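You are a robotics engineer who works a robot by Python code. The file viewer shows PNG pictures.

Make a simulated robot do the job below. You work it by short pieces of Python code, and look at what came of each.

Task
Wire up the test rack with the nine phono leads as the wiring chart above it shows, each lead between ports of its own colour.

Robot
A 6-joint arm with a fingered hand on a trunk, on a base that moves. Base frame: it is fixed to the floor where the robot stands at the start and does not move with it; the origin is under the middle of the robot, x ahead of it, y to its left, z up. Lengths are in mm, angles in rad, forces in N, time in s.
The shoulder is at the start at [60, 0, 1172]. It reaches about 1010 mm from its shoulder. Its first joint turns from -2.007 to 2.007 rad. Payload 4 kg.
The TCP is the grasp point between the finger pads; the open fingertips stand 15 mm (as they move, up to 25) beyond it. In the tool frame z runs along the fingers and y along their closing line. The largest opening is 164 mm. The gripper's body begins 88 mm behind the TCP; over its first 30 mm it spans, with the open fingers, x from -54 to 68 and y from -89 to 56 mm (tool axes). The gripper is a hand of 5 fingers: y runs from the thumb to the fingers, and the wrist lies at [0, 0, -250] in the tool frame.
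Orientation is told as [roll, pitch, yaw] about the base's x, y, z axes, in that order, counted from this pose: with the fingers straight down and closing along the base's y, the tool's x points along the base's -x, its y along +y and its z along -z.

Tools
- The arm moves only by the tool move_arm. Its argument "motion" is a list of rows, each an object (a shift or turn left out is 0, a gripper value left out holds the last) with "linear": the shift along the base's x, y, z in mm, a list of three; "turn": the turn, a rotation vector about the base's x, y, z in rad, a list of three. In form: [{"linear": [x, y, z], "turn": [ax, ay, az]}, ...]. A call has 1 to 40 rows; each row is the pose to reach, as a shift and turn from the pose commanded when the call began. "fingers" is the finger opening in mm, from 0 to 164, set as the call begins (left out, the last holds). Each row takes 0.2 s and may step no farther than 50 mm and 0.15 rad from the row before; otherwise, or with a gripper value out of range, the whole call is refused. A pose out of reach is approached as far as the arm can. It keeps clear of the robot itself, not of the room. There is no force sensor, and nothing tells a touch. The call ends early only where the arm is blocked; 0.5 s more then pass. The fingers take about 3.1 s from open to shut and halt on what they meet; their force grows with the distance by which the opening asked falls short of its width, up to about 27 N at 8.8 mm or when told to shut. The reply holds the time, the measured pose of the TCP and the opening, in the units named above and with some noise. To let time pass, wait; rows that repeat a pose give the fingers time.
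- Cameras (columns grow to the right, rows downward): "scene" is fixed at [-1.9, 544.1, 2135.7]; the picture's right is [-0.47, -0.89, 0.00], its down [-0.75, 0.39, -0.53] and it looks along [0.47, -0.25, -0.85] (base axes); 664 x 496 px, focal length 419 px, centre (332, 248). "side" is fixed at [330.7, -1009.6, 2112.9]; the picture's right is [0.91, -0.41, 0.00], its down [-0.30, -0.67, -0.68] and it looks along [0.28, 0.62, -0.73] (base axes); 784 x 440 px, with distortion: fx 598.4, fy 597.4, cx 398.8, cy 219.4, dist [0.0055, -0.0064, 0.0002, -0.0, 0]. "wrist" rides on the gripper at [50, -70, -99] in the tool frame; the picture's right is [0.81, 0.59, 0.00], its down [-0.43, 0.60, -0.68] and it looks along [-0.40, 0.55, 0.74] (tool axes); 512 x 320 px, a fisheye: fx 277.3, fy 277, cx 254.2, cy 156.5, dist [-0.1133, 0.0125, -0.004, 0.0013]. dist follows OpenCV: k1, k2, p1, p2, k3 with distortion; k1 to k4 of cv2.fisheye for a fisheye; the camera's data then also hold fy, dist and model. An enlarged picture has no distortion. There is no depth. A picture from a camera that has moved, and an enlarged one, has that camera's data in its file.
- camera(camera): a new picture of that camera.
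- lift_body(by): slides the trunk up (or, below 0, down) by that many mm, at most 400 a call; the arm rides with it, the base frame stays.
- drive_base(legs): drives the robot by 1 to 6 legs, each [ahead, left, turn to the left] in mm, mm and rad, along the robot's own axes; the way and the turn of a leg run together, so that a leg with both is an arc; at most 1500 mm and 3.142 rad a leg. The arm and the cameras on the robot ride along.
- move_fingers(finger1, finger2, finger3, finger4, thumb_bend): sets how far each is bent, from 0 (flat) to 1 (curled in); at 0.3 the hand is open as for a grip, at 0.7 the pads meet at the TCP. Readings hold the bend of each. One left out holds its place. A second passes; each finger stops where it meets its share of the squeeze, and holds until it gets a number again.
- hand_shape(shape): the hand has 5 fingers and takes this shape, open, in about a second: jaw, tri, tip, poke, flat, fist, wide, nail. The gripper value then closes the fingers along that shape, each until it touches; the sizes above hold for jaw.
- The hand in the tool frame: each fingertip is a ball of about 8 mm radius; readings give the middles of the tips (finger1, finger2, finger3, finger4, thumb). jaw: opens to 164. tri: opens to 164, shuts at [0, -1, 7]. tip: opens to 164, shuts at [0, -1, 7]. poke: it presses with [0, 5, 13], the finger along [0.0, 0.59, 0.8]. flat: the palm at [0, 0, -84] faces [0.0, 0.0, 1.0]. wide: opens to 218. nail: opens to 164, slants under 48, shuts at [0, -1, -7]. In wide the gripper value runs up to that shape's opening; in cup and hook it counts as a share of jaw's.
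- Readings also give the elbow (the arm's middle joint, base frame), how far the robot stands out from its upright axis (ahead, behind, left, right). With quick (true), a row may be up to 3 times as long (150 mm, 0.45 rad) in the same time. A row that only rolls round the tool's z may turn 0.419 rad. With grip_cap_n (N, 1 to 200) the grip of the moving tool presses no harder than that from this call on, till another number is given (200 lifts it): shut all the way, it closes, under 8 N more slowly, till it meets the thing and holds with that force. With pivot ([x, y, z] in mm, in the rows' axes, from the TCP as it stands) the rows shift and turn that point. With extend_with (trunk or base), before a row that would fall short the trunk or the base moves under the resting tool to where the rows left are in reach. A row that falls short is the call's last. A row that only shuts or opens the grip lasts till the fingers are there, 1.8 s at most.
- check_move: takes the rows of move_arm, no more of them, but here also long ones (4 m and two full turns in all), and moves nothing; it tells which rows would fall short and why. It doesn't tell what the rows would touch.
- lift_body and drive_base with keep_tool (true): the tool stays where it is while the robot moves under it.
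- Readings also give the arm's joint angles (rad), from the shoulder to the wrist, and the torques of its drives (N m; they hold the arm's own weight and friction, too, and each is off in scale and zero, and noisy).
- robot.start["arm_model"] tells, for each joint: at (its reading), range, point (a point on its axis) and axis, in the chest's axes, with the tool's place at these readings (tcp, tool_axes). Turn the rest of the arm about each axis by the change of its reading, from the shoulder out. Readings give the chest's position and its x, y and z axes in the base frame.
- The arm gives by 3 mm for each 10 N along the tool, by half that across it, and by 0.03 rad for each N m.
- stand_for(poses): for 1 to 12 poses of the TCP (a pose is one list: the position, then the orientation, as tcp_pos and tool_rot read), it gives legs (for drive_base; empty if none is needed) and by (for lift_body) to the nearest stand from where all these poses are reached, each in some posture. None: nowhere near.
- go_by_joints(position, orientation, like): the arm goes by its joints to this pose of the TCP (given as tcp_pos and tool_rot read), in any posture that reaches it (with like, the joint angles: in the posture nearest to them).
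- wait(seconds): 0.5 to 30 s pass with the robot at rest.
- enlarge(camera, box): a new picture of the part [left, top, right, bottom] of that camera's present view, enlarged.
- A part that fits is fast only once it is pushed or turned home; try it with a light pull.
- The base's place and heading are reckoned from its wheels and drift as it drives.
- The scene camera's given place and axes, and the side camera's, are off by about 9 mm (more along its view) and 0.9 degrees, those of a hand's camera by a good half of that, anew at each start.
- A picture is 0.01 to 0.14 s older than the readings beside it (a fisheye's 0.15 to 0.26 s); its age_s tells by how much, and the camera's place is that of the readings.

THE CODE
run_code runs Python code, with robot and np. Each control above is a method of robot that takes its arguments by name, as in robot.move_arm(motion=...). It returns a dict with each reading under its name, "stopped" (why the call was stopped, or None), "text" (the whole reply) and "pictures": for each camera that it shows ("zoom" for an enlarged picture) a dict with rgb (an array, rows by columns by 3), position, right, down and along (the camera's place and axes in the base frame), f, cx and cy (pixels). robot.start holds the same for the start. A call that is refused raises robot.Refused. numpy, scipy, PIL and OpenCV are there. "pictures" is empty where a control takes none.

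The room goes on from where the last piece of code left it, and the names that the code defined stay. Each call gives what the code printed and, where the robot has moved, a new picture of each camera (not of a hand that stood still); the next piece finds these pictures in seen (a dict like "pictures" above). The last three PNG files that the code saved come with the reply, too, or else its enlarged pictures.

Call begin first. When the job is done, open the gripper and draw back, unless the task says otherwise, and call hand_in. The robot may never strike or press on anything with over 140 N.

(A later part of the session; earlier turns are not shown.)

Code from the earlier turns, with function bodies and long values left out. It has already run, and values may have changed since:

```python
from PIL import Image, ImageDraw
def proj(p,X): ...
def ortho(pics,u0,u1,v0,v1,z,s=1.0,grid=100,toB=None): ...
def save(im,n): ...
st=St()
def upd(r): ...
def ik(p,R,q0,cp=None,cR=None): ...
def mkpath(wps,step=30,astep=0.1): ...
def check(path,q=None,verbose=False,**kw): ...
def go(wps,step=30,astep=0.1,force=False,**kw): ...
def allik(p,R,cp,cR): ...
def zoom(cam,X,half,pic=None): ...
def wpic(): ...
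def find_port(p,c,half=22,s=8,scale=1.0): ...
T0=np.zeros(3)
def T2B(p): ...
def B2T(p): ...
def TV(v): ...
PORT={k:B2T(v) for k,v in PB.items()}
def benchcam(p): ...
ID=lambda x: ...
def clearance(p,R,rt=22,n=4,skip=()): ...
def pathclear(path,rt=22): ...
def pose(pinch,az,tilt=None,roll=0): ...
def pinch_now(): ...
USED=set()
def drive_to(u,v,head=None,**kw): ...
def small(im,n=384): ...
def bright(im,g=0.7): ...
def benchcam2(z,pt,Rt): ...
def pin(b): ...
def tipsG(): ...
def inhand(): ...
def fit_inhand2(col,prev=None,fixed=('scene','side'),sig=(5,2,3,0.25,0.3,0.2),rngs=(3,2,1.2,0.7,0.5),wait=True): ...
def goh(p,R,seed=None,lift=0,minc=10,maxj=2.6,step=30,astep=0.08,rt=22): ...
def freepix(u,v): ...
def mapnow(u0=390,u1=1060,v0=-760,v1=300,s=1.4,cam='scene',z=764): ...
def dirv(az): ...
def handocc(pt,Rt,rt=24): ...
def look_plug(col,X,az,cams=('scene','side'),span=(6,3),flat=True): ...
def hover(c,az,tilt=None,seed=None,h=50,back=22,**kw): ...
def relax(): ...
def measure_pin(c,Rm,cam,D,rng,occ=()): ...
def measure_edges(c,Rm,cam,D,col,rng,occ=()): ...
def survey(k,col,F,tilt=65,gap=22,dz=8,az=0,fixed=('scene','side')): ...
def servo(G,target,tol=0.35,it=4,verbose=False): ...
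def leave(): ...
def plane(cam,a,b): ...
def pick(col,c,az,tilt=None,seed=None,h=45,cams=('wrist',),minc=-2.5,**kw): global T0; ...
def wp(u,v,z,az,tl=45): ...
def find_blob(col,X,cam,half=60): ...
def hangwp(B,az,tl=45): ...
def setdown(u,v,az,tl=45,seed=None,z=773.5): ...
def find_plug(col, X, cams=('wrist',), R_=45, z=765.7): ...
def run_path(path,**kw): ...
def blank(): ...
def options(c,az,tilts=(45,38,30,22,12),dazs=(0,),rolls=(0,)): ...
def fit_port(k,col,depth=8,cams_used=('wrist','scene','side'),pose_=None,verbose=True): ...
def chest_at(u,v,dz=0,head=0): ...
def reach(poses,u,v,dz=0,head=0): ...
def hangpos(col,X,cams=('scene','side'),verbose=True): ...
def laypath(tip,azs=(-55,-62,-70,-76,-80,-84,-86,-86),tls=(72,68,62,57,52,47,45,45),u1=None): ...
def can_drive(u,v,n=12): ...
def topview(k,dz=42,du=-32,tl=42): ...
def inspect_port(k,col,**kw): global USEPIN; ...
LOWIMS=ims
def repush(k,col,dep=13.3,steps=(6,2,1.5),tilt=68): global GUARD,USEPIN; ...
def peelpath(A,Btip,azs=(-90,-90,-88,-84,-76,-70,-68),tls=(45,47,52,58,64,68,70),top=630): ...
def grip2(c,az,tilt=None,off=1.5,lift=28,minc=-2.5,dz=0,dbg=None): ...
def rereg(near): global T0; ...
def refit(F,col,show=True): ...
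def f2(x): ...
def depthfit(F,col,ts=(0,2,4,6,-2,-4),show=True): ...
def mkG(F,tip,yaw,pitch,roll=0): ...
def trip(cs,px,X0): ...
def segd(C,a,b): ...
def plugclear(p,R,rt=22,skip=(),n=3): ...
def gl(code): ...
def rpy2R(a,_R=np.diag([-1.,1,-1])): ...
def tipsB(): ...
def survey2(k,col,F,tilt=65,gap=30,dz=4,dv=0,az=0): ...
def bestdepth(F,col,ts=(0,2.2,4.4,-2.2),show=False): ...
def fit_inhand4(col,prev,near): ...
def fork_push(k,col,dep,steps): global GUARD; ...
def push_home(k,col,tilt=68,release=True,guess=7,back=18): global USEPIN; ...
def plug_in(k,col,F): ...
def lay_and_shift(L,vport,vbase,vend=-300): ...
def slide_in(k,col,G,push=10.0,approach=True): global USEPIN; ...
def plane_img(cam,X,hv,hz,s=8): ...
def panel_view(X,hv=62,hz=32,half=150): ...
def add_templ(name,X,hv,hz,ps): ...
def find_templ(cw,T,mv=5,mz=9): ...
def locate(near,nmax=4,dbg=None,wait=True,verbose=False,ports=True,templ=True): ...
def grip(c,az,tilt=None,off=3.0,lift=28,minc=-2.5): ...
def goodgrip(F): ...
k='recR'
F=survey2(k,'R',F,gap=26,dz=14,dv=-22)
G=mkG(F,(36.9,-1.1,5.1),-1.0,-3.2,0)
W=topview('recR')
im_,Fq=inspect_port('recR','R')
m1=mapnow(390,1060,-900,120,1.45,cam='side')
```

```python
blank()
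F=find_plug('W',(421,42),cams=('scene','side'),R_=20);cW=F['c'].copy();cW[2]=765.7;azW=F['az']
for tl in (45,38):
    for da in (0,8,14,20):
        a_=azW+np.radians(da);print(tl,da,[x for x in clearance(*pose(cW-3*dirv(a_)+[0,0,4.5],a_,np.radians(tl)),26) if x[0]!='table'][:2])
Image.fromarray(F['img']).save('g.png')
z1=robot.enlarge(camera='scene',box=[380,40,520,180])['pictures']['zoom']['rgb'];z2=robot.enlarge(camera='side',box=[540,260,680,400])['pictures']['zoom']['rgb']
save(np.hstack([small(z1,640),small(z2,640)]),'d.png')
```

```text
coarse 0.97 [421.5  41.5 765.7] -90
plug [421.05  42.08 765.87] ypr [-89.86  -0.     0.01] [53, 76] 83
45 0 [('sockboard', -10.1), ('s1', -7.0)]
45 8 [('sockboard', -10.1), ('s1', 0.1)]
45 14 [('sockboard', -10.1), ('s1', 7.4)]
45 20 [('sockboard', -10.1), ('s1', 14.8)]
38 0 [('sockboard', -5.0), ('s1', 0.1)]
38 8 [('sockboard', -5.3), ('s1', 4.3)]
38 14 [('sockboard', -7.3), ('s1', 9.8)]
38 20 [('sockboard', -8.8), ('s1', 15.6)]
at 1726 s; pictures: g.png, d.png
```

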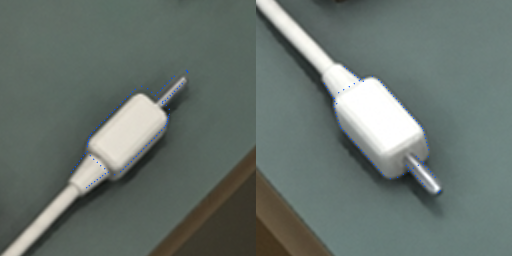

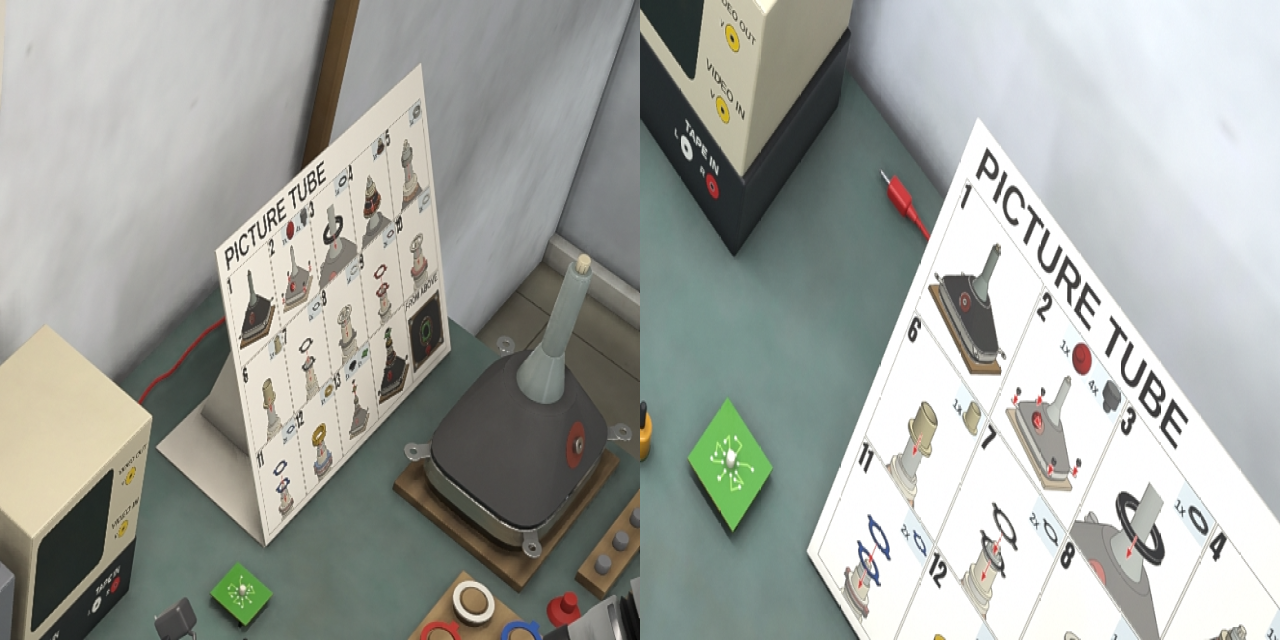

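```python
blank()
print(B2T([0,0,0]))
for tl in (32,28,24):
    print(tl,[x for x in clearance(*pose(cW-3*dirv(azW)+[0,0,4.5],azW,np.radians(tl)),26) if x[0]!='table'][:2])
for uv in ((415,12),(412,8),(412,2)):
    print(uv,[x for x in clearance(*wp(uv[0],uv[1]+3,770.2,-90),26) if x[0]!='table'][:2])
WL=[wp(412,30,860,-88,45),wp(410,55,980,-80,48),wp(415,80,1120,-66,56),wp(425,95,1260,-54,64),wp(430,100,1320,-50,66),wp(470,90,1390,-45,68)]
for u,v in ((-60,150),(-110,150),(-130,100)):
    cp,cR=chest_at(u,v);s=[x for x in allik(*wp(421,45,770,-90,28),cp,cR) if x[0][4]<0 and x[0][5]>0];q=s[0][0];out=[round(s[0][1],2)]
    for p,R in [wp(412,8,770,-90)]+WL:
        q,e,m=ik(p,R,q,cp,cR);out.append(round(float(m),2))
    print(u,v,out,q)
```

```text
[-1.12 -7.98  0.9 ]
32 [('sockboard', -0.8), ('s1', 8.3)]
28 [('sockboard', 0.9), ('s1', 11.5)]
24 [('sockboard', 2.8), ('s1', 15.3)]
(415, 12) [('sockboard', 6.0), ('s1', 15.1)]
(412, 8) [('sockboard', 9.8), ('s1', 19.3)]
(412, 2) [('sockboard', 13.1), ('s1', 22.9)]
-60 150 [np.float64(0.48), 0.51, 0.39, 0.27, 0.21, 0.01, -0.06, -0.04] [-0.31 -0.35  0.    2.06 -1.2   1.09 -1.62]
-110 150 [np.float64(0.64), 0.58, 0.53, 0.43, 0.32, 0.15, 0.08, 0.1] [-0.27 -0.22  0.    1.94 -1.21  1.04 -1.62]
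-130 100 [np.float64(0.71), 0.53, 0.47, 0.36, 0.24, 0.19, 0.19, 0.2] [-0.38 -0.12  0.    1.85 -1.22  1.14 -1.57]
at 1726 s; pictures: d.png
```

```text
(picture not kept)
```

```python
blank()
go([wp(640,-380,1100,-45,55)],step=30)
r=drive_to(-130,-350);r=drive_to(-130,100);print(r['stopped'],pinch_now())
goh(*wp(419,62,850,-90,26),seed=[-0.1,0.6,0,1.9,-1.0,0.8,-1.0],step=25);upd(robot.wait(seconds=0.5));print(st.q)
F=find_plug('W',(421,42),cams=('wrist',),R_=20)
wb=benchcam(wpic());cw=benchcam(zoom('wrist',[440,50,770],130,wb))
save(np.hstack([bright(ortho([cw],380,520,-60,140,z_,3,grid=20,toB=ID)) for z_ in (762,782)]),'d.png')
```

```text
base [-129.22 -343.59    0.9 ] 0.01
base [-130.53   99.37    0.9 ] 0.011
None [ 457.67   77.08 1099.25]
[-0.11  0.69  0.    1.94 -0.73  0.71 -0.85]
coarse 0.95 [418.5  34.5 765.7] -90
plug [418.48  35.92 765.88] ypr [-88.98  -0.46  -2.52] [81] 75
at 1737 s; pictures: scene, wrist, side, d.png
```

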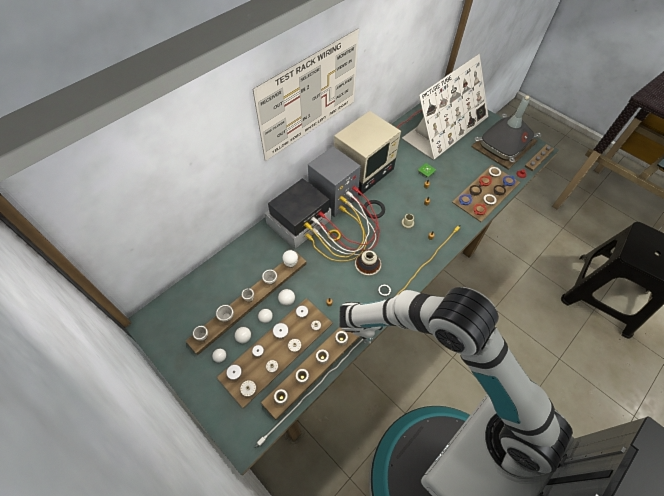

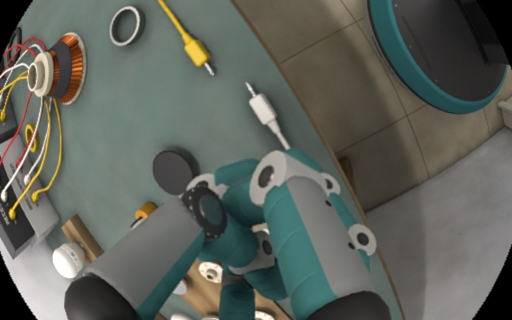

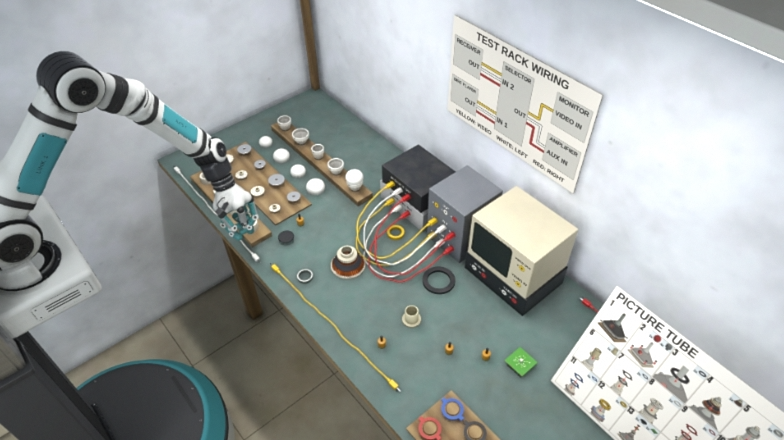

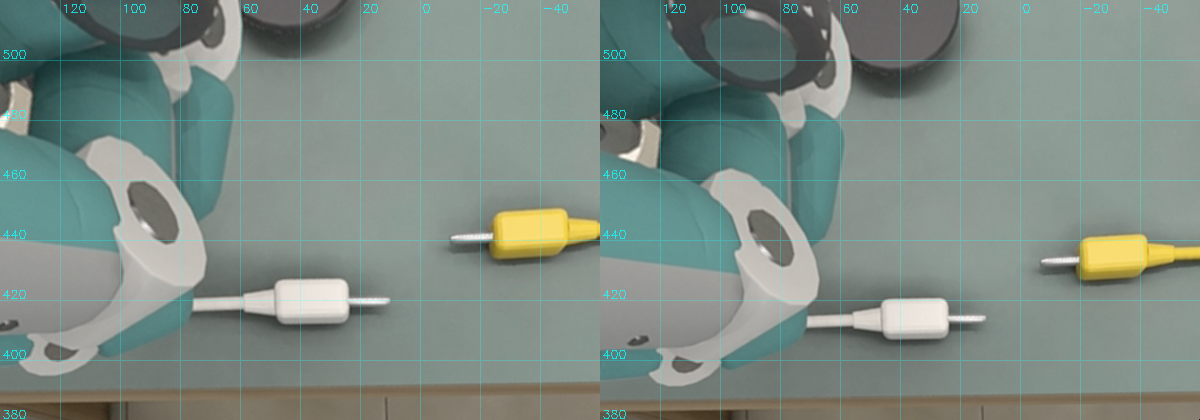

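```python
blank()
dl=cW-F['c'];dl[2]=0;T0=T0-TV(dl);print(dl)
tl=np.radians(24);az=F['az']
hover(cW,az,tl,h=60,back=12);upd(robot.wait(seconds=0.5))
Fw=look_plug('W',cW,az,('wrist',),span=(2,2));c=Fw['c'].copy();c[2]=765.7;assert Fw['good']>30 and np.linalg.norm(c-cW)<4
grip(c,Fw['az'],tl,off=1.0,lift=16)
im1=bright(inhand()['rgb'])
go([wp(415,10,781,-90,24)],step=8);go([wp(415,10,771.5,-90,24)],step=4);pin(0.60);upd(robot.wait(seconds=0.8))
go([wp(415,10,795,-90,24)],step=6);go([wp(414,36,830,-90,42)],step=12,astep=0.07);upd(robot.wait(seconds=0.5))
F=find_plug('W',(415,8),cams=('wrist',),R_=25);save(np.hstack([small(im1,256),F['img']]),'d.png')
c=F['c'].copy();c[2]=765.7;options(c,F['az'],tilts=(45,))
```

```text
[2.57 6.16 0.  ]
plug [421.2   42.28 765.68] ypr [-89.04  -0.8   -1.95] [76] 67
sag [-0.32 -0.87 -0.75]
tightened
tips [-12.2 -17.    8.5  11.  -16.9   7.3] -> [-10.5  -7.    4.3   8.7 -19.8   8.3] gap 23.4
coarse 0.85 [421.5   5.  765.7] -78
plug [420.37   6.36 765.8 ] ypr [-96.18  -0.36  -2.33] [69] 64
45 0 0 [('sockboard', 13.3), ('s1', 15.1)] [(array([-0.13,  1.02,  1.74, -1.02,  0.94, -0.47]), 0.48)]
at 1759 s; pictures: scene, wrist, side, d.png
```

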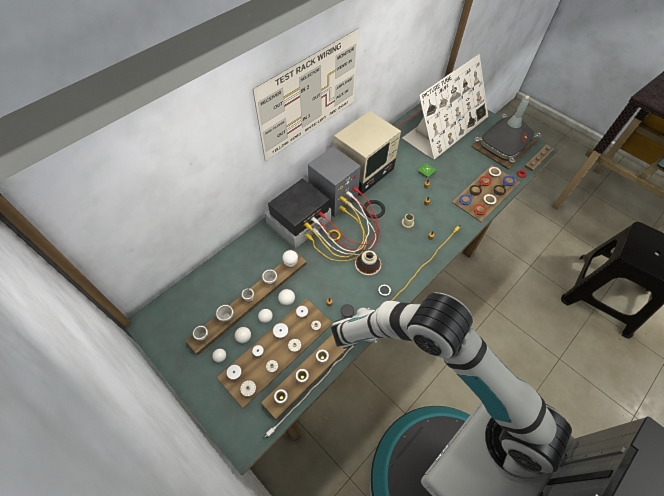

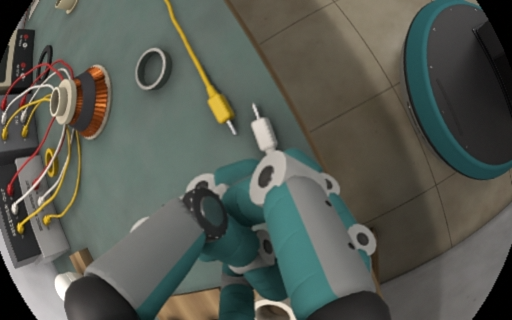

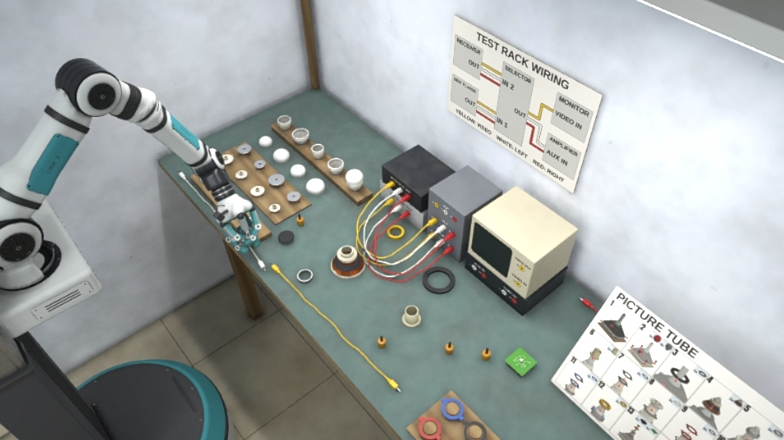

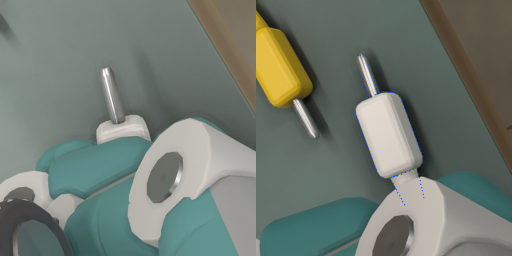

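```python
blank()
grip(c,F['az'],off=3.5)
F=fit_inhand2('W',None,fixed=());save(F['img'],'d.png');print(goodgrip(F))
```

```text
sag [-0.47 -1.2  -1.2 ]
tips [-11.7 -13.1   9.1  10.9 -12.6   8.9] -> [-11.7 -13.1   9.1  10.9 -12.6   8.9] gap 22.6
 wrist only: tip [32.33 -2.02  1.95] [-0.06 -2.5   1.4 ] 34 33
in hand: centre-mid [ 2.25 -2.4  -1.03] tip [32.33 -2.02  1.95] yaw,pitch(down+),roll [-0.06 -2.5   1.4 ] n [34] 33
True
at 1770 s; pictures: scene, wrist, side, d.png
```

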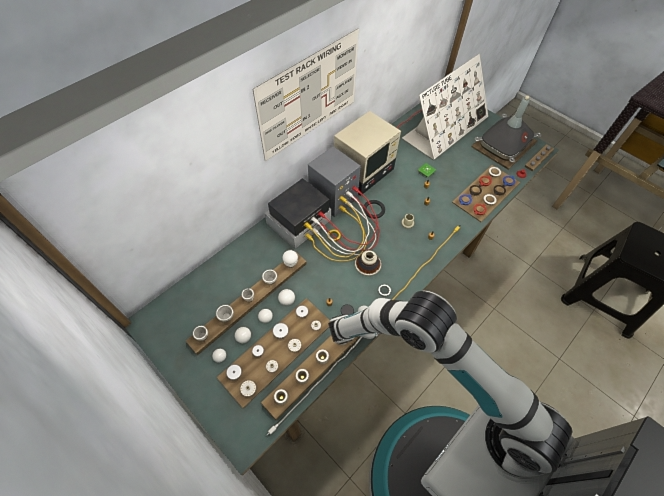

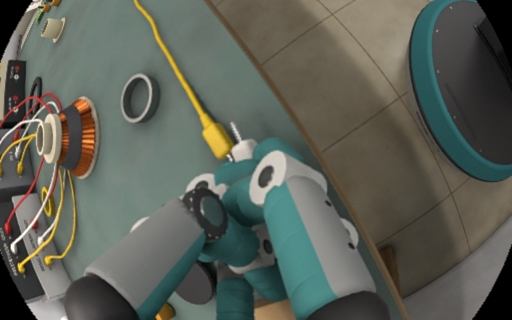

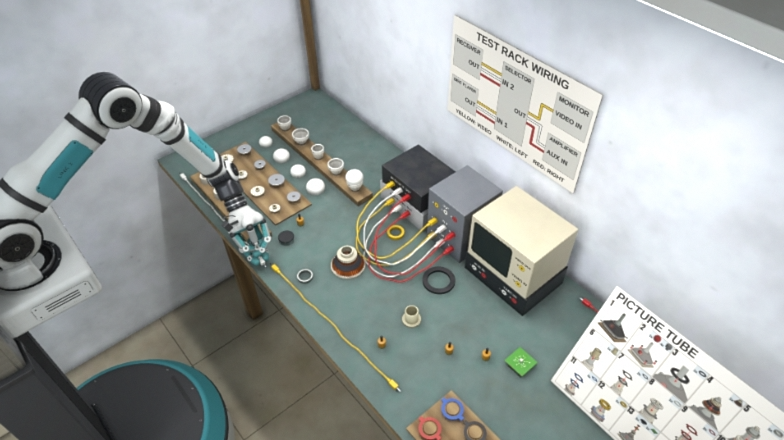

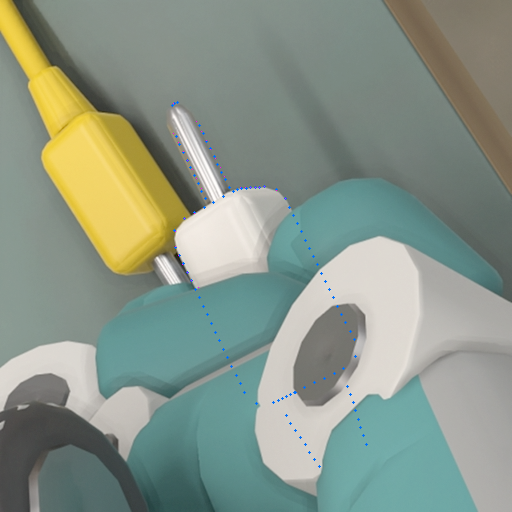

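```python
blank()
WL=[wp(418,30,860,-90,45),wp(415,55,980,-80,48),wp(422,80,1120,-66,56),wp(433,95,1260,-54,64),wp(436,100,1320,-50,66),wp(470,90,1390,-45,68)]
print(check(mkpath(WL)),pathclear(mkpath(WL)[2:],18))
go(WL[:3],step=18);go(WL[3:5],step=12);go(WL[5:],step=15);upd(robot.wait(seconds=1.0));print(tipsG())
save(robot.enlarge(camera='side',box=[120,30,380,290])['pictures']['zoom']['rgb'],'d.png')
```

```text
(array([-0.37, -0.13,  0.  ,  1.86, -1.22,  1.13, -1.57]), np.float64(1.953907804171203e-15), np.float64(0.18410857148457954), np.float64(0.06630037350670848)) [('s1', 65.5), ('sockboard', 82.1), ('table', 93.6)]
[-11.7 -13.1   9.1  10.9 -12.6   8.9]
at 1782 s; pictures: scene, wrist, side, d.png
```

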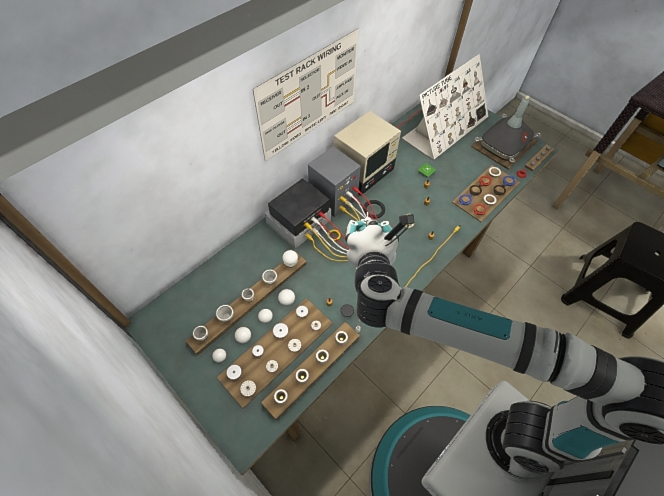

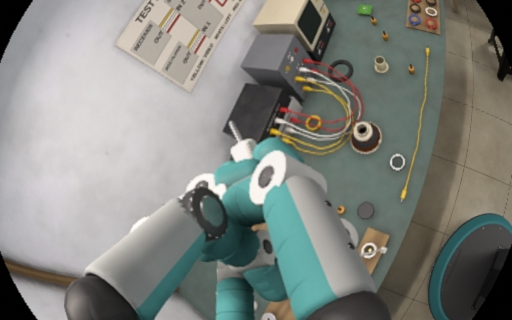

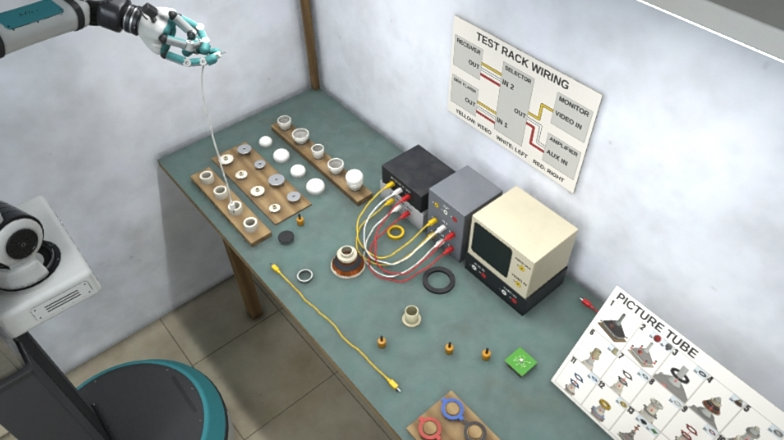

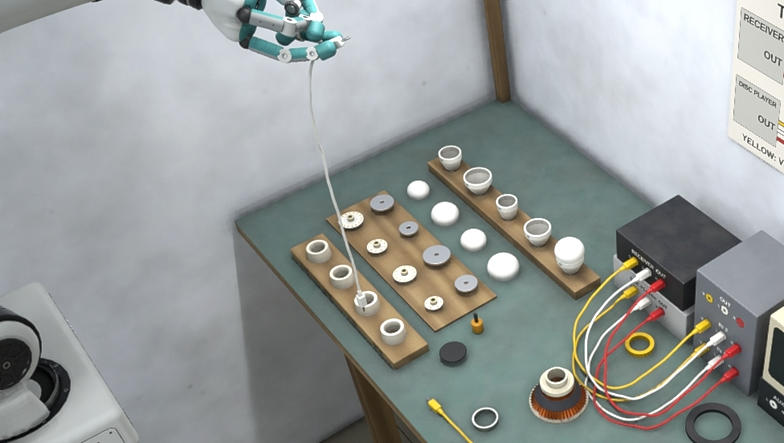

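```python
blank()
r=drive_to(-130,-545);upd(robot.wait(seconds=1.0));r=drive_to(52,-545);upd(robot.wait(seconds=1.0));print(pinch_now(),tipsG())
LR=[wp(835,-523,1263,-28,68),wp(788,-500,1240,-28,66),wp(748,-473,1200,-26,63),wp(731,-449,1160,-24,60),wp(724,-422,1120,-22,58),wp(726,-390,1060,-18,56),wp(742,-345,1000,-12,56),wp(765,-300,968,-4,60)]
W0_=[wp(760,-535,1380,-32,68),wp(830,-523,1340,-28,68),wp(835,-523,1290,-28,68)]
print(check(mkpath(W0_+LR)),pathclear(mkpath(W0_+LR),18))
go(W0_[:2],step=15,astep=0.06);go(W0_[2:],step=12);upd(robot.wait(seconds=1.5))
X,im=hangpos('W',pinch_now()+[-42,22,-474]);save(im,'d.png')
```

```text
base [-127.01 -544.65    0.9 ] 0.014
base [  49.99 -548.96    0.9 ] 0.013
[ 644.91 -557.8  1388.35] [-11.7 -13.1   9.1  10.9 -12.6   8.9]
(array([-0.51,  0.68,  0.  ,  1.86, -2.14,  0.61, -0.58]), np.float64(2.8683853385246058e-15), np.float64(0.23779102987552705), np.float64(0.15006676524584273)) [('sel', 79.9), ('mon', 101.5), ('disc', 141.0)]
hanging plug [ 773.7 -511.9  820.1] res 0.2
at 1798 s; pictures: scene, wrist, side, d.png
```

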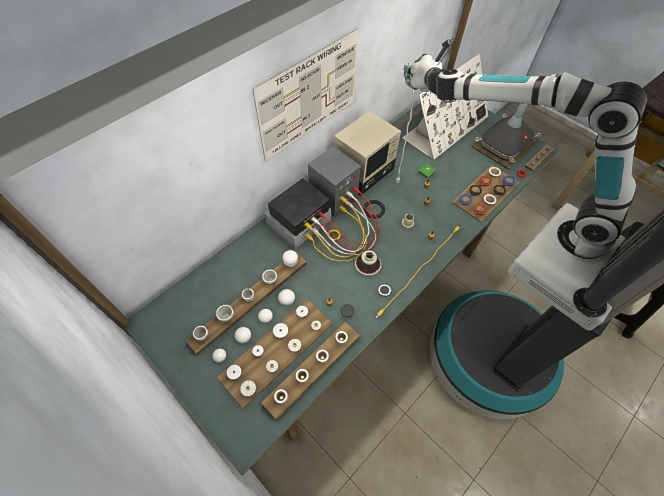

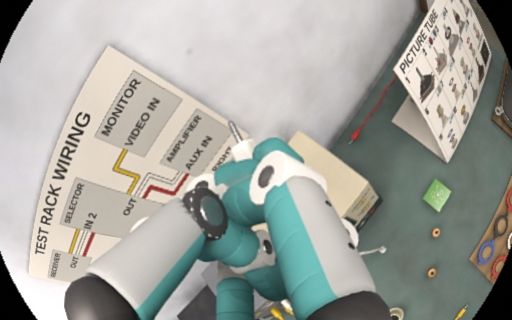

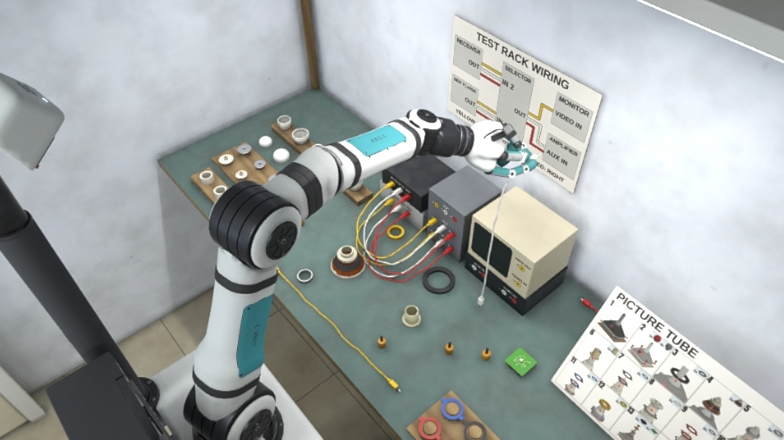

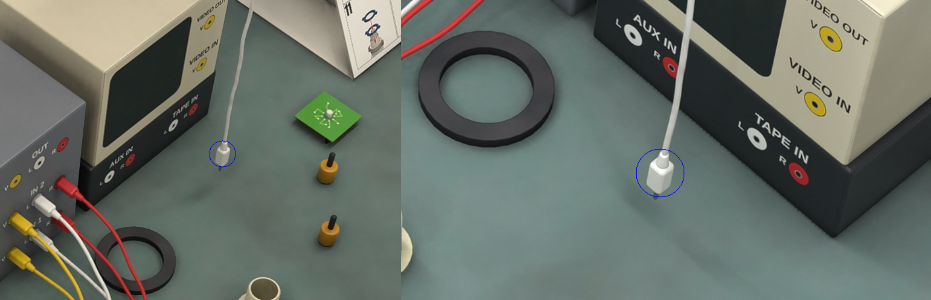

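```python
blank()
LR=[wp(856,-540,1275,-28,68),wp(852,-538,1257,-28,68),wp(815,-518,1249,-28,67),wp(790,-503,1232,-28,66),wp(757,-478,1198,-26,63),wp(742,-452,1160,-24,60),wp(738,-424,1120,-22,58),wp(740,-390,1060,-18,56),wp(750,-345,1000,-12,56),wp(768,-300,968,-4,60)]
go(LR[:2],step=8);go(LR[2:4],step=9);go(LR[4:7],step=14);print(tipsG())
save(np.hstack([mapnow(600,900,-640,-240,1.8,cam='side'),mapnow(600,900,-640,-240,1.8)]),'d.png')
```

```text
[-11.7 -13.1   9.1   9.8 -12.2   8.5]
at 1806 s; pictures: scene, wrist, side, d.png
```

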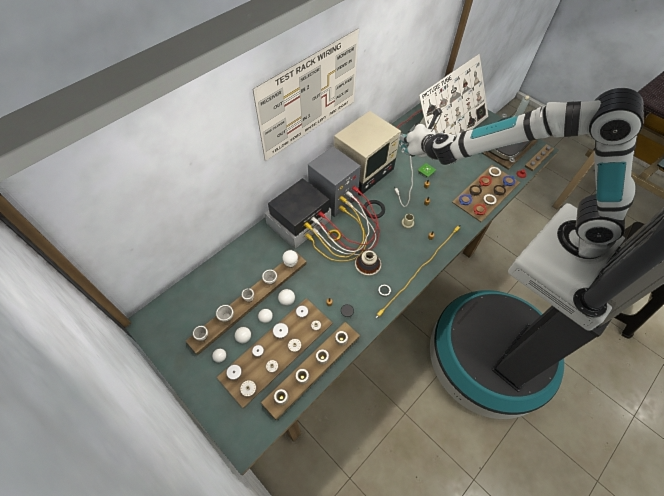

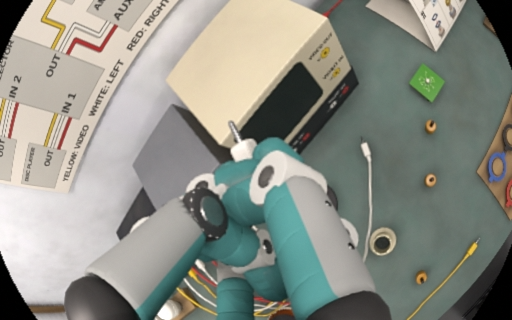

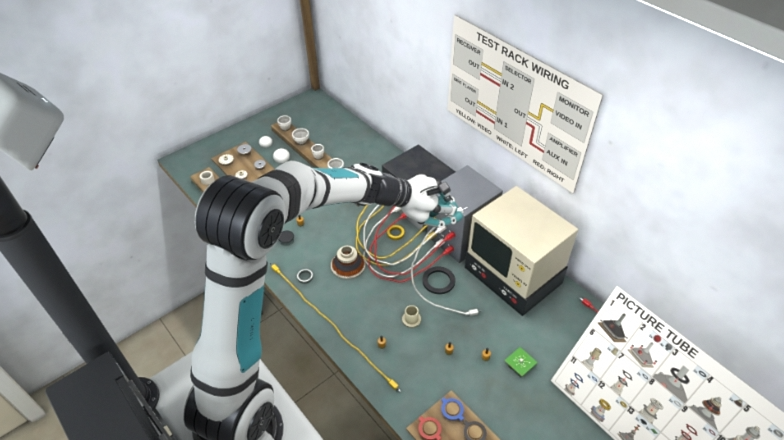

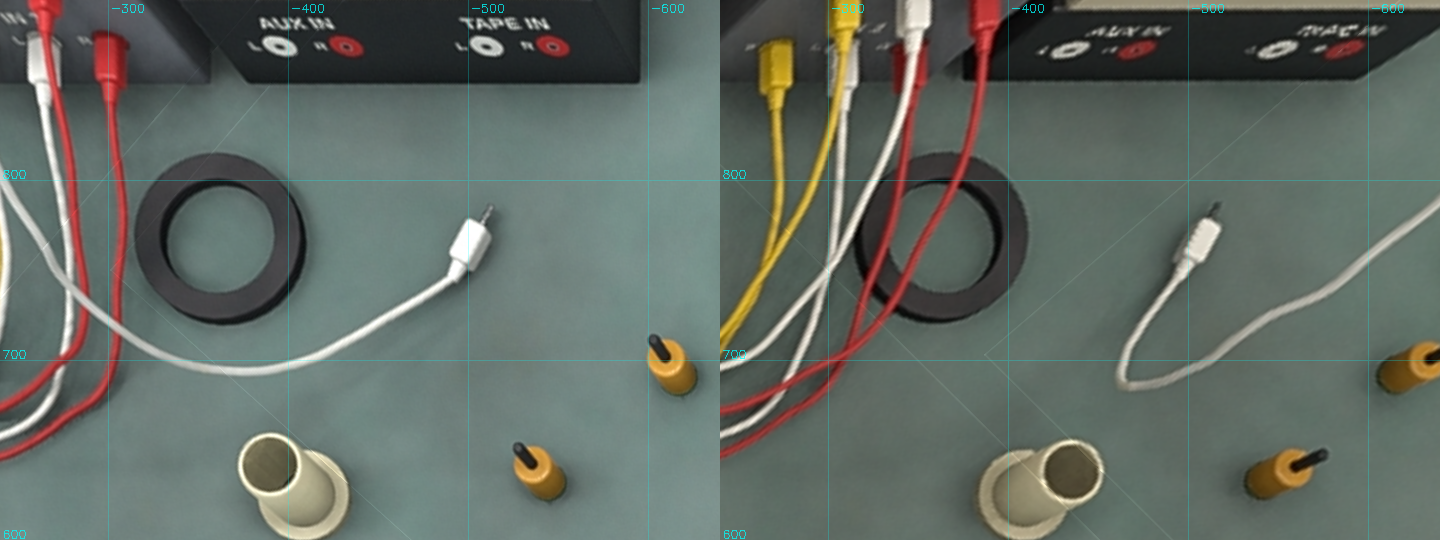

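```python
blank()
go([wp(752,-370,1065,-18,56),wp(768,-310,1010,-10,57),wp(778,-286,972,0,60)],step=14);print(tipsG())
k='outL';P=PORT[k];print(rereg(P),rereg(P))
F=fit_inhand2('W',None,fixed=())
save(np.hstack([mapnow(600,900,-640,-240,1.8,cam='side'),mapnow(600,900,-640,-240,1.8)]),'d.png')
```

```text
[-11.7 -13.1   9.1   9.8 -12.2   8.5]
(array([-4.91, -6.42, -1.61]), 3) (array([-1.38, -0.89,  0.04]), 3)
 wrist only: tip [32.92 -1.67  3.25] [ -4.36 -11.64  14.35] 33 31
in hand: centre-mid [ 3.41 -0.73 -4.03] tip [32.92 -1.67  3.25] yaw,pitch(down+),roll [ -4.36 -11.64  14.35] n [33] 31
at 1811 s; pictures: scene, wrist, side, d.png
```

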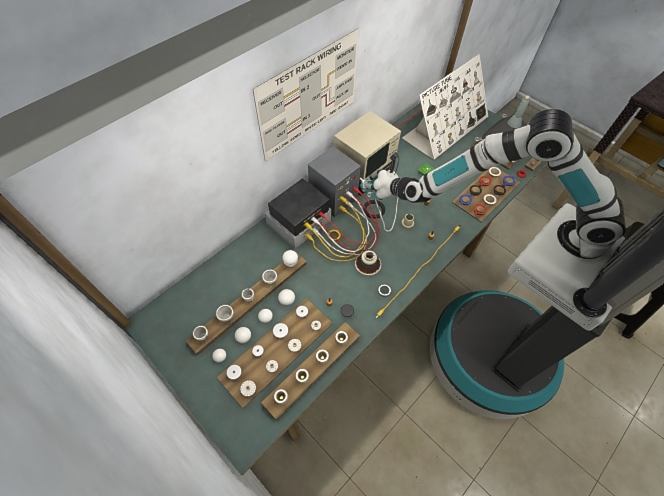

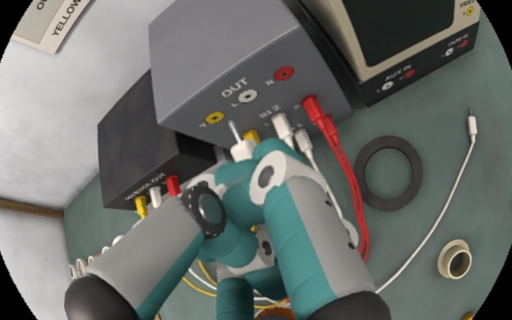

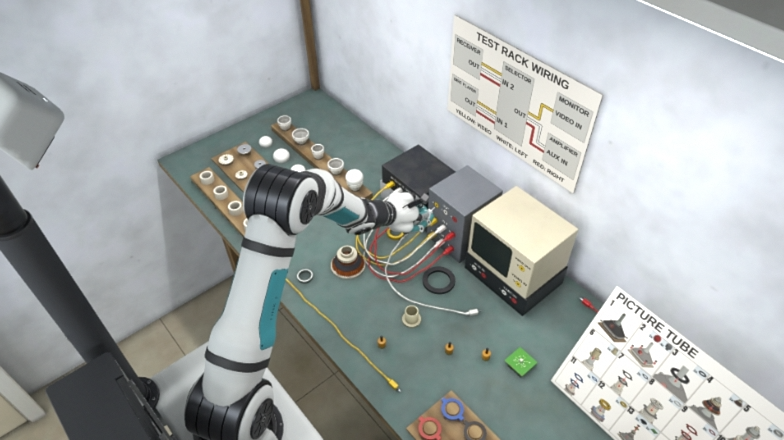

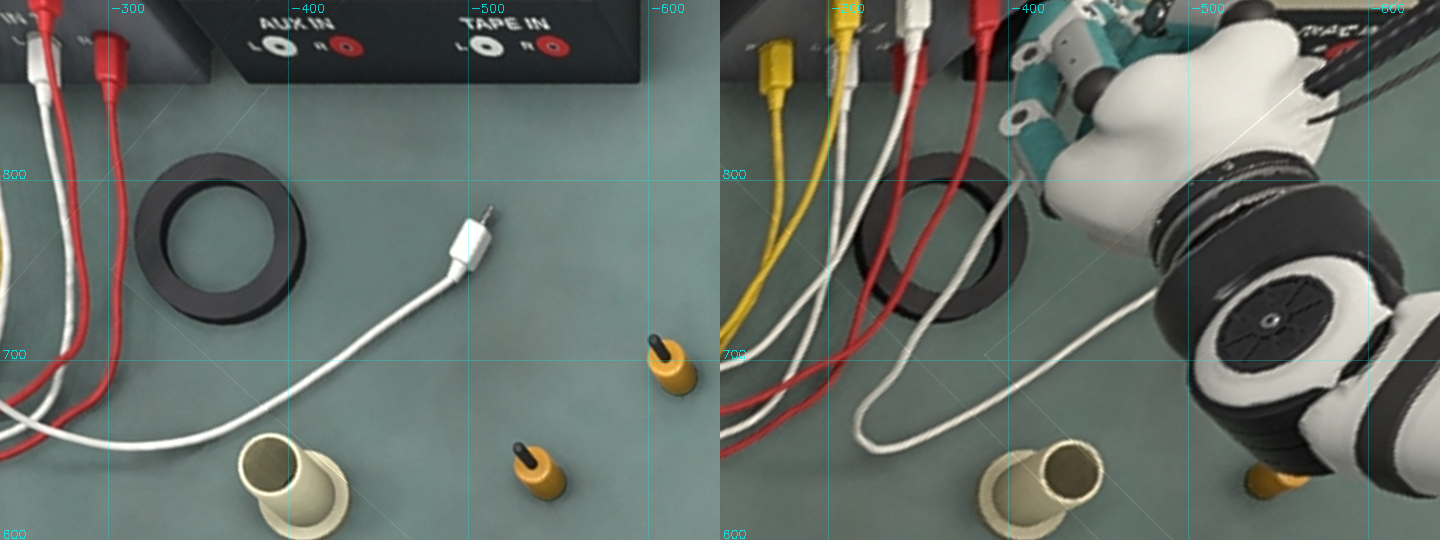

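```python
blank()
F=survey2(k,'W',F,gap=24,dz=12,dv=0);save(F['img'],'d.png')
```

```text
ports 3 drift [ 0.49 -0.07  0.62] | centre-mid [ 3.54  0.07 -5.35] tip [33.   -1.36  2.  ] ypr [ -5.48 -11.79  10.99] n [34, 22, 30] 50
    0 [32.96 -1.34  2.09] [ -5.36 -12.47  10.34] 45 [35, 21, 30]
    2.2 [33.13 -0.99  1.27] [ -5.38 -12.1   10.6 ] 44 [35, 20, 30]
    4.4 [33.08 -1.02  1.27] [ -5.77 -12.65  10.43] 50 [35, 20, 31]
    -2.2 [32.98 -1.31  2.07] [ -5.24 -12.38  10.19] 48 [35, 21, 31]
best: tip [33.08 -1.02  1.27] ypr [ -5.77 -12.65  10.43] 50 [35, 20, 31]
at 1813 s; pictures: scene, wrist, side, d.png
```

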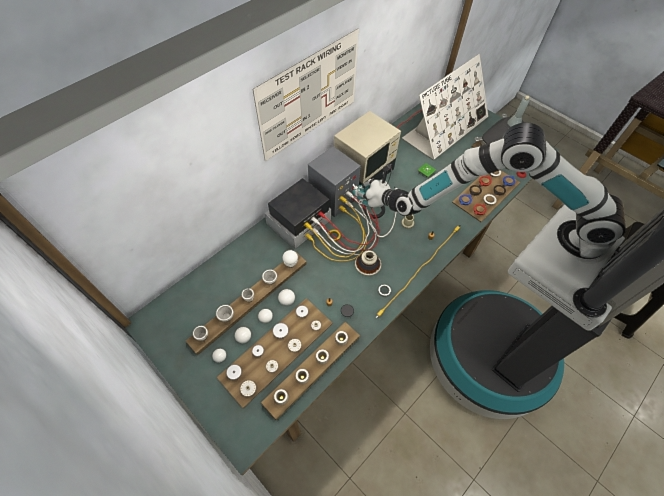

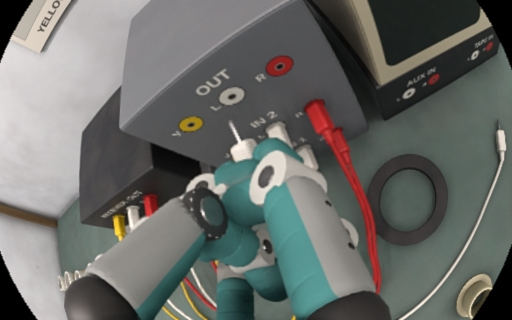

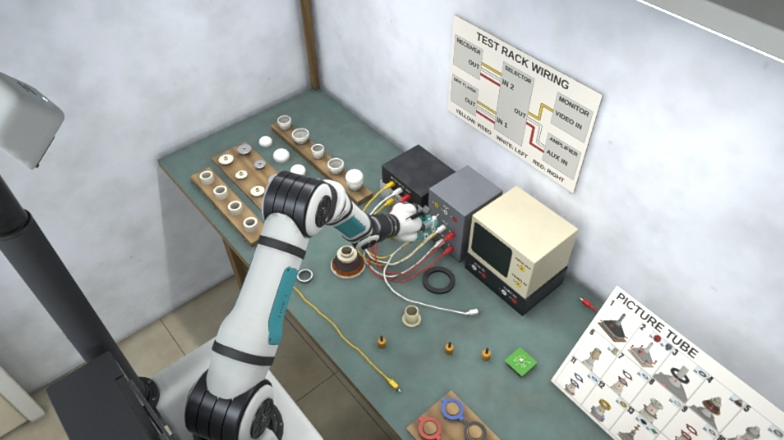

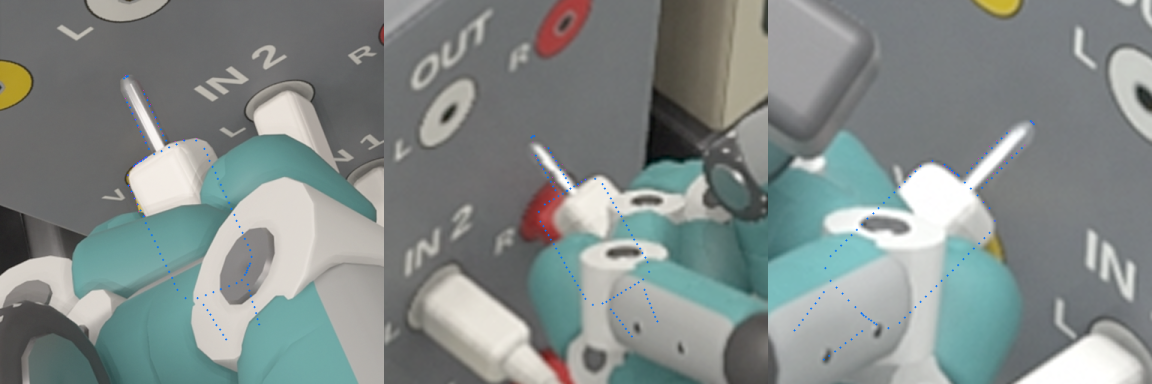

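```python
blank()
F=survey2(k,'W',F,gap=20,dz=24,dv=16);save(F['img'],'d.png')
```

```text
ports 3 drift [-0.53 -1.07  0.06] | centre-mid [ 3.29 -1.09 -4.99] tip [33.17 -0.44  0.5 ] ypr [-0.67 -7.55 -3.86] n [31, 22, 32] 48
    0 [33.12 -0.41  0.47] [-0.38 -7.05 -4.71] 48 [31, 23, 31]
    2.2 [33.17 -0.44  0.5 ] [-0.68 -7.51 -4.13] 50 [31, 22, 32]
    4.4 [33.17 -0.45  0.48] [-0.78 -7.51 -3.99] 46 [31, 22, 31]
    -2.2 [32.75 -0.04 -0.24] [ 2.48 -1.7  -7.07] 53 [28, 30, 29]
best: tip [32.75 -0.04 -0.24] ypr [ 2.48 -1.7  -7.07] 53 [28, 30, 29]
at 1815 s; pictures: scene, wrist, side, d.png
```

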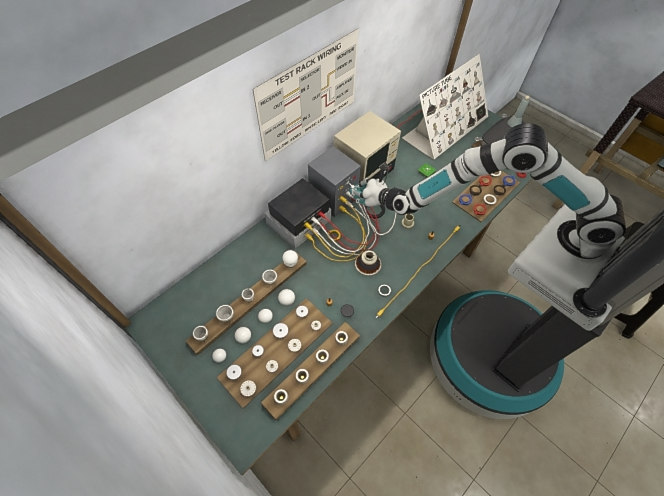

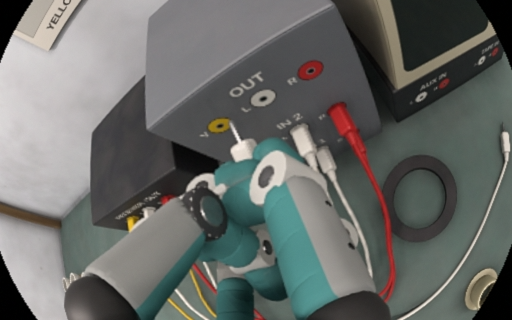

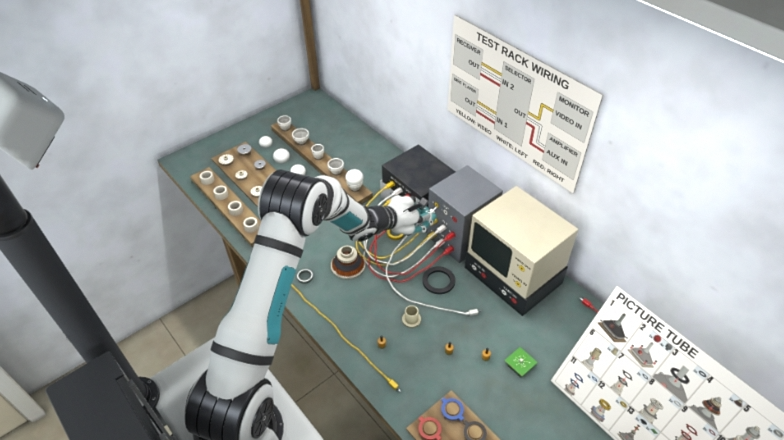

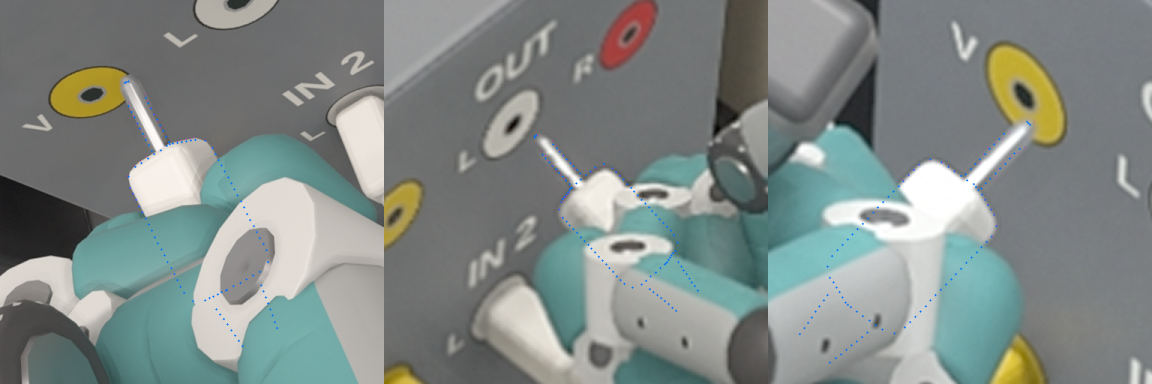

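```python
blank()
G=mkG(F,(33.1,-0.3,0.1),0.8,-4.5,0)
Fq=plug_in(k,'W',G)
```

```text
servo ports 3 err [ 0.51 -0.06 -0.22]
tip shift in picture [ 0.18 -0.3  -0.08] 20
outL depth 7.2 ypr [ -2.  -0. -18.] 7 / 9
hand-model tip [8.16 1.53 0.06] [-12.  -14.2   9.   10.7 -13.4   8.6]
outL depth 7.5 ypr [ 1. -0. -4.] 28 / 29
outL depth 10.8 ypr [ 0.  1. -9.] 42 / 42
  pushed 8 fork [-33.2   -1.28   1.7 ] [-11.6 -16.1   6.7   8.9 -16.5   5.6] j1,j6 [0.48 1.23]
outL depth 11.5 ypr [ 4. -0.  1.] 16 / 35
  pushed 11 fork [-32.65   0.94  -3.15] [ -7.4 -12.5   7.1  12.2 -13.1   8.7] j1,j6 [2.5  2.91]
outL depth 13.5 ypr [ 1.  1. -7.] 64 / 65
HOME outL
at 1843 s; pictures: scene, wrist, side, d.png
```

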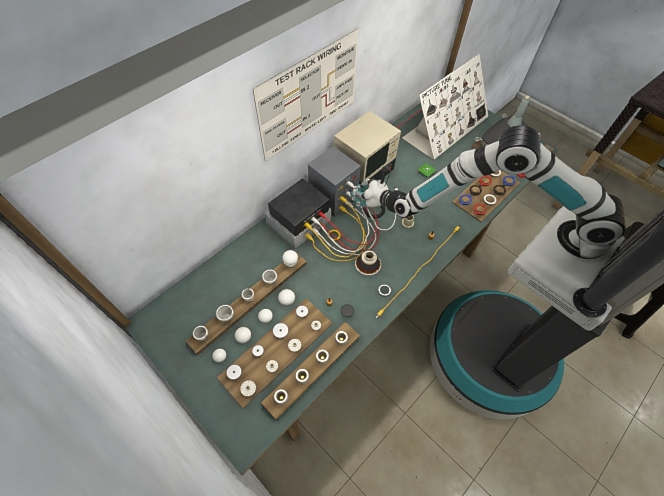

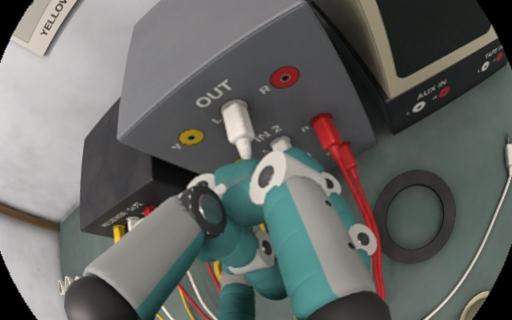

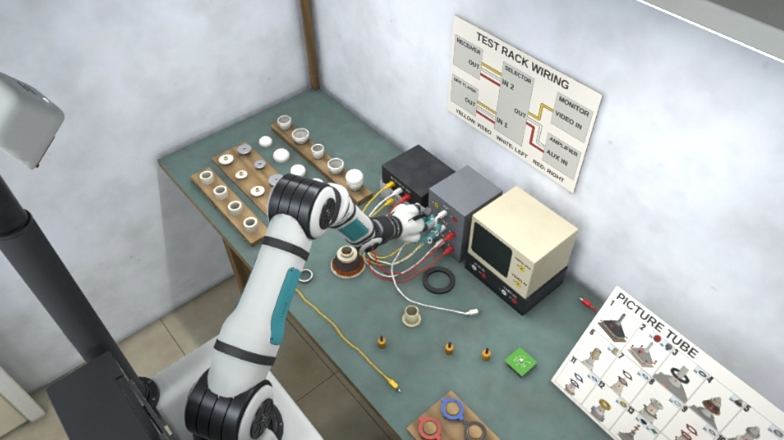

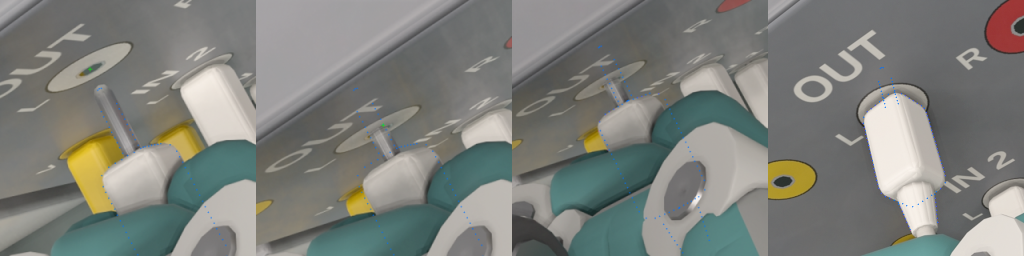

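```python
blank()
leave();go([wp(730,-330,1020,-5,58)],step=25)
r=drive_to(52,-665)
for k_ in ('tapeL','tapeR'): PORT[k_][2]=796.15
PORT['tapeL'][1]=-523.2;PORT['tapeR'][1]=-559.2
def port_obs(keys,skip):
    global USED
    old=set(USED);USED|=set(skip)
    try: ps=locate(PORT['auxR'],verbose=True)
    finally: USED.clear();USED.update(old)
    pt,Rt,n=ps;wb=benchcam2(wpic(),pt,Rt);out={}
    for k_ in keys:
        X=PORT[k_];uv=proj(wb,X)[0];d=X-wb['position'];dist=np.linalg.norm(d)
        if not freepix(*uv): continue
        cw=benchcam2(zoom('wrist',X,int(np.clip(277*20/dist,32,70)),wb),pt,Rt)
        cwB=dict(cw);cwB['position']=T2B(np.array(cw['position']))
        for a_ in ('right','down','along'): cwB[a_]=TV(np.array(cw[a_]))
        cc_,sc,im=find_port(cwB,X,half=16)
        if cc_ is not None: out[k_]=(cc_-X)[1:].round(2),round(sc,2)
    return out,ps
go([wp(760,-470,870,0,62)],step=25);print(rereg(PORT['auxR']),rereg(PORT['auxR']))
for W in (wp(760,-470,870,0,62),wp(785,-490,850,0,70),wp(770,-500,900,0,75)):
    go([W],step=15);print(port_obs(['auxL','auxR','tapeL','tapeR','vin','vout'],['tapeL','tapeR','vin','vout'])[0])
```

```text
base [  52.17 -660.05    0.12] 0.013
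(array([-4.07, -1.88,  2.02]), 3) (array([-0.57, -1.16, -0.41]), 2)
locate ['auxR'] [ 0.47  0.76  0.66  0.71 -0.69  0.2 ] res 0.0
{'auxL': (array([ 0.66, -0.86]), 0.91), 'auxR': (array([-0.  , -0.01]), 0.95), 'tapeL': (array([0.17, 1.88]), 0.92), 'tapeR': (array([0.54, 2.89]), 0.96)}
locate [] [0. 0. 0. 0. 0. 0.] res None
{'tapeL': (array([0.53, 1.77]), 0.92), 'tapeR': (array([0.7 , 2.69]), 0.96)}
locate [] [0. 0. 0. 0. 0. 0.] res None
{'tapeL': (array([0.02, 0.57]), 0.91), 'tapeR': (array([0.  , 1.25]), 0.95), 'vin': (array([0.34, 1.54]), 0.93)}
at 1855 s; pictures: scene, wrist, side, d.png
```

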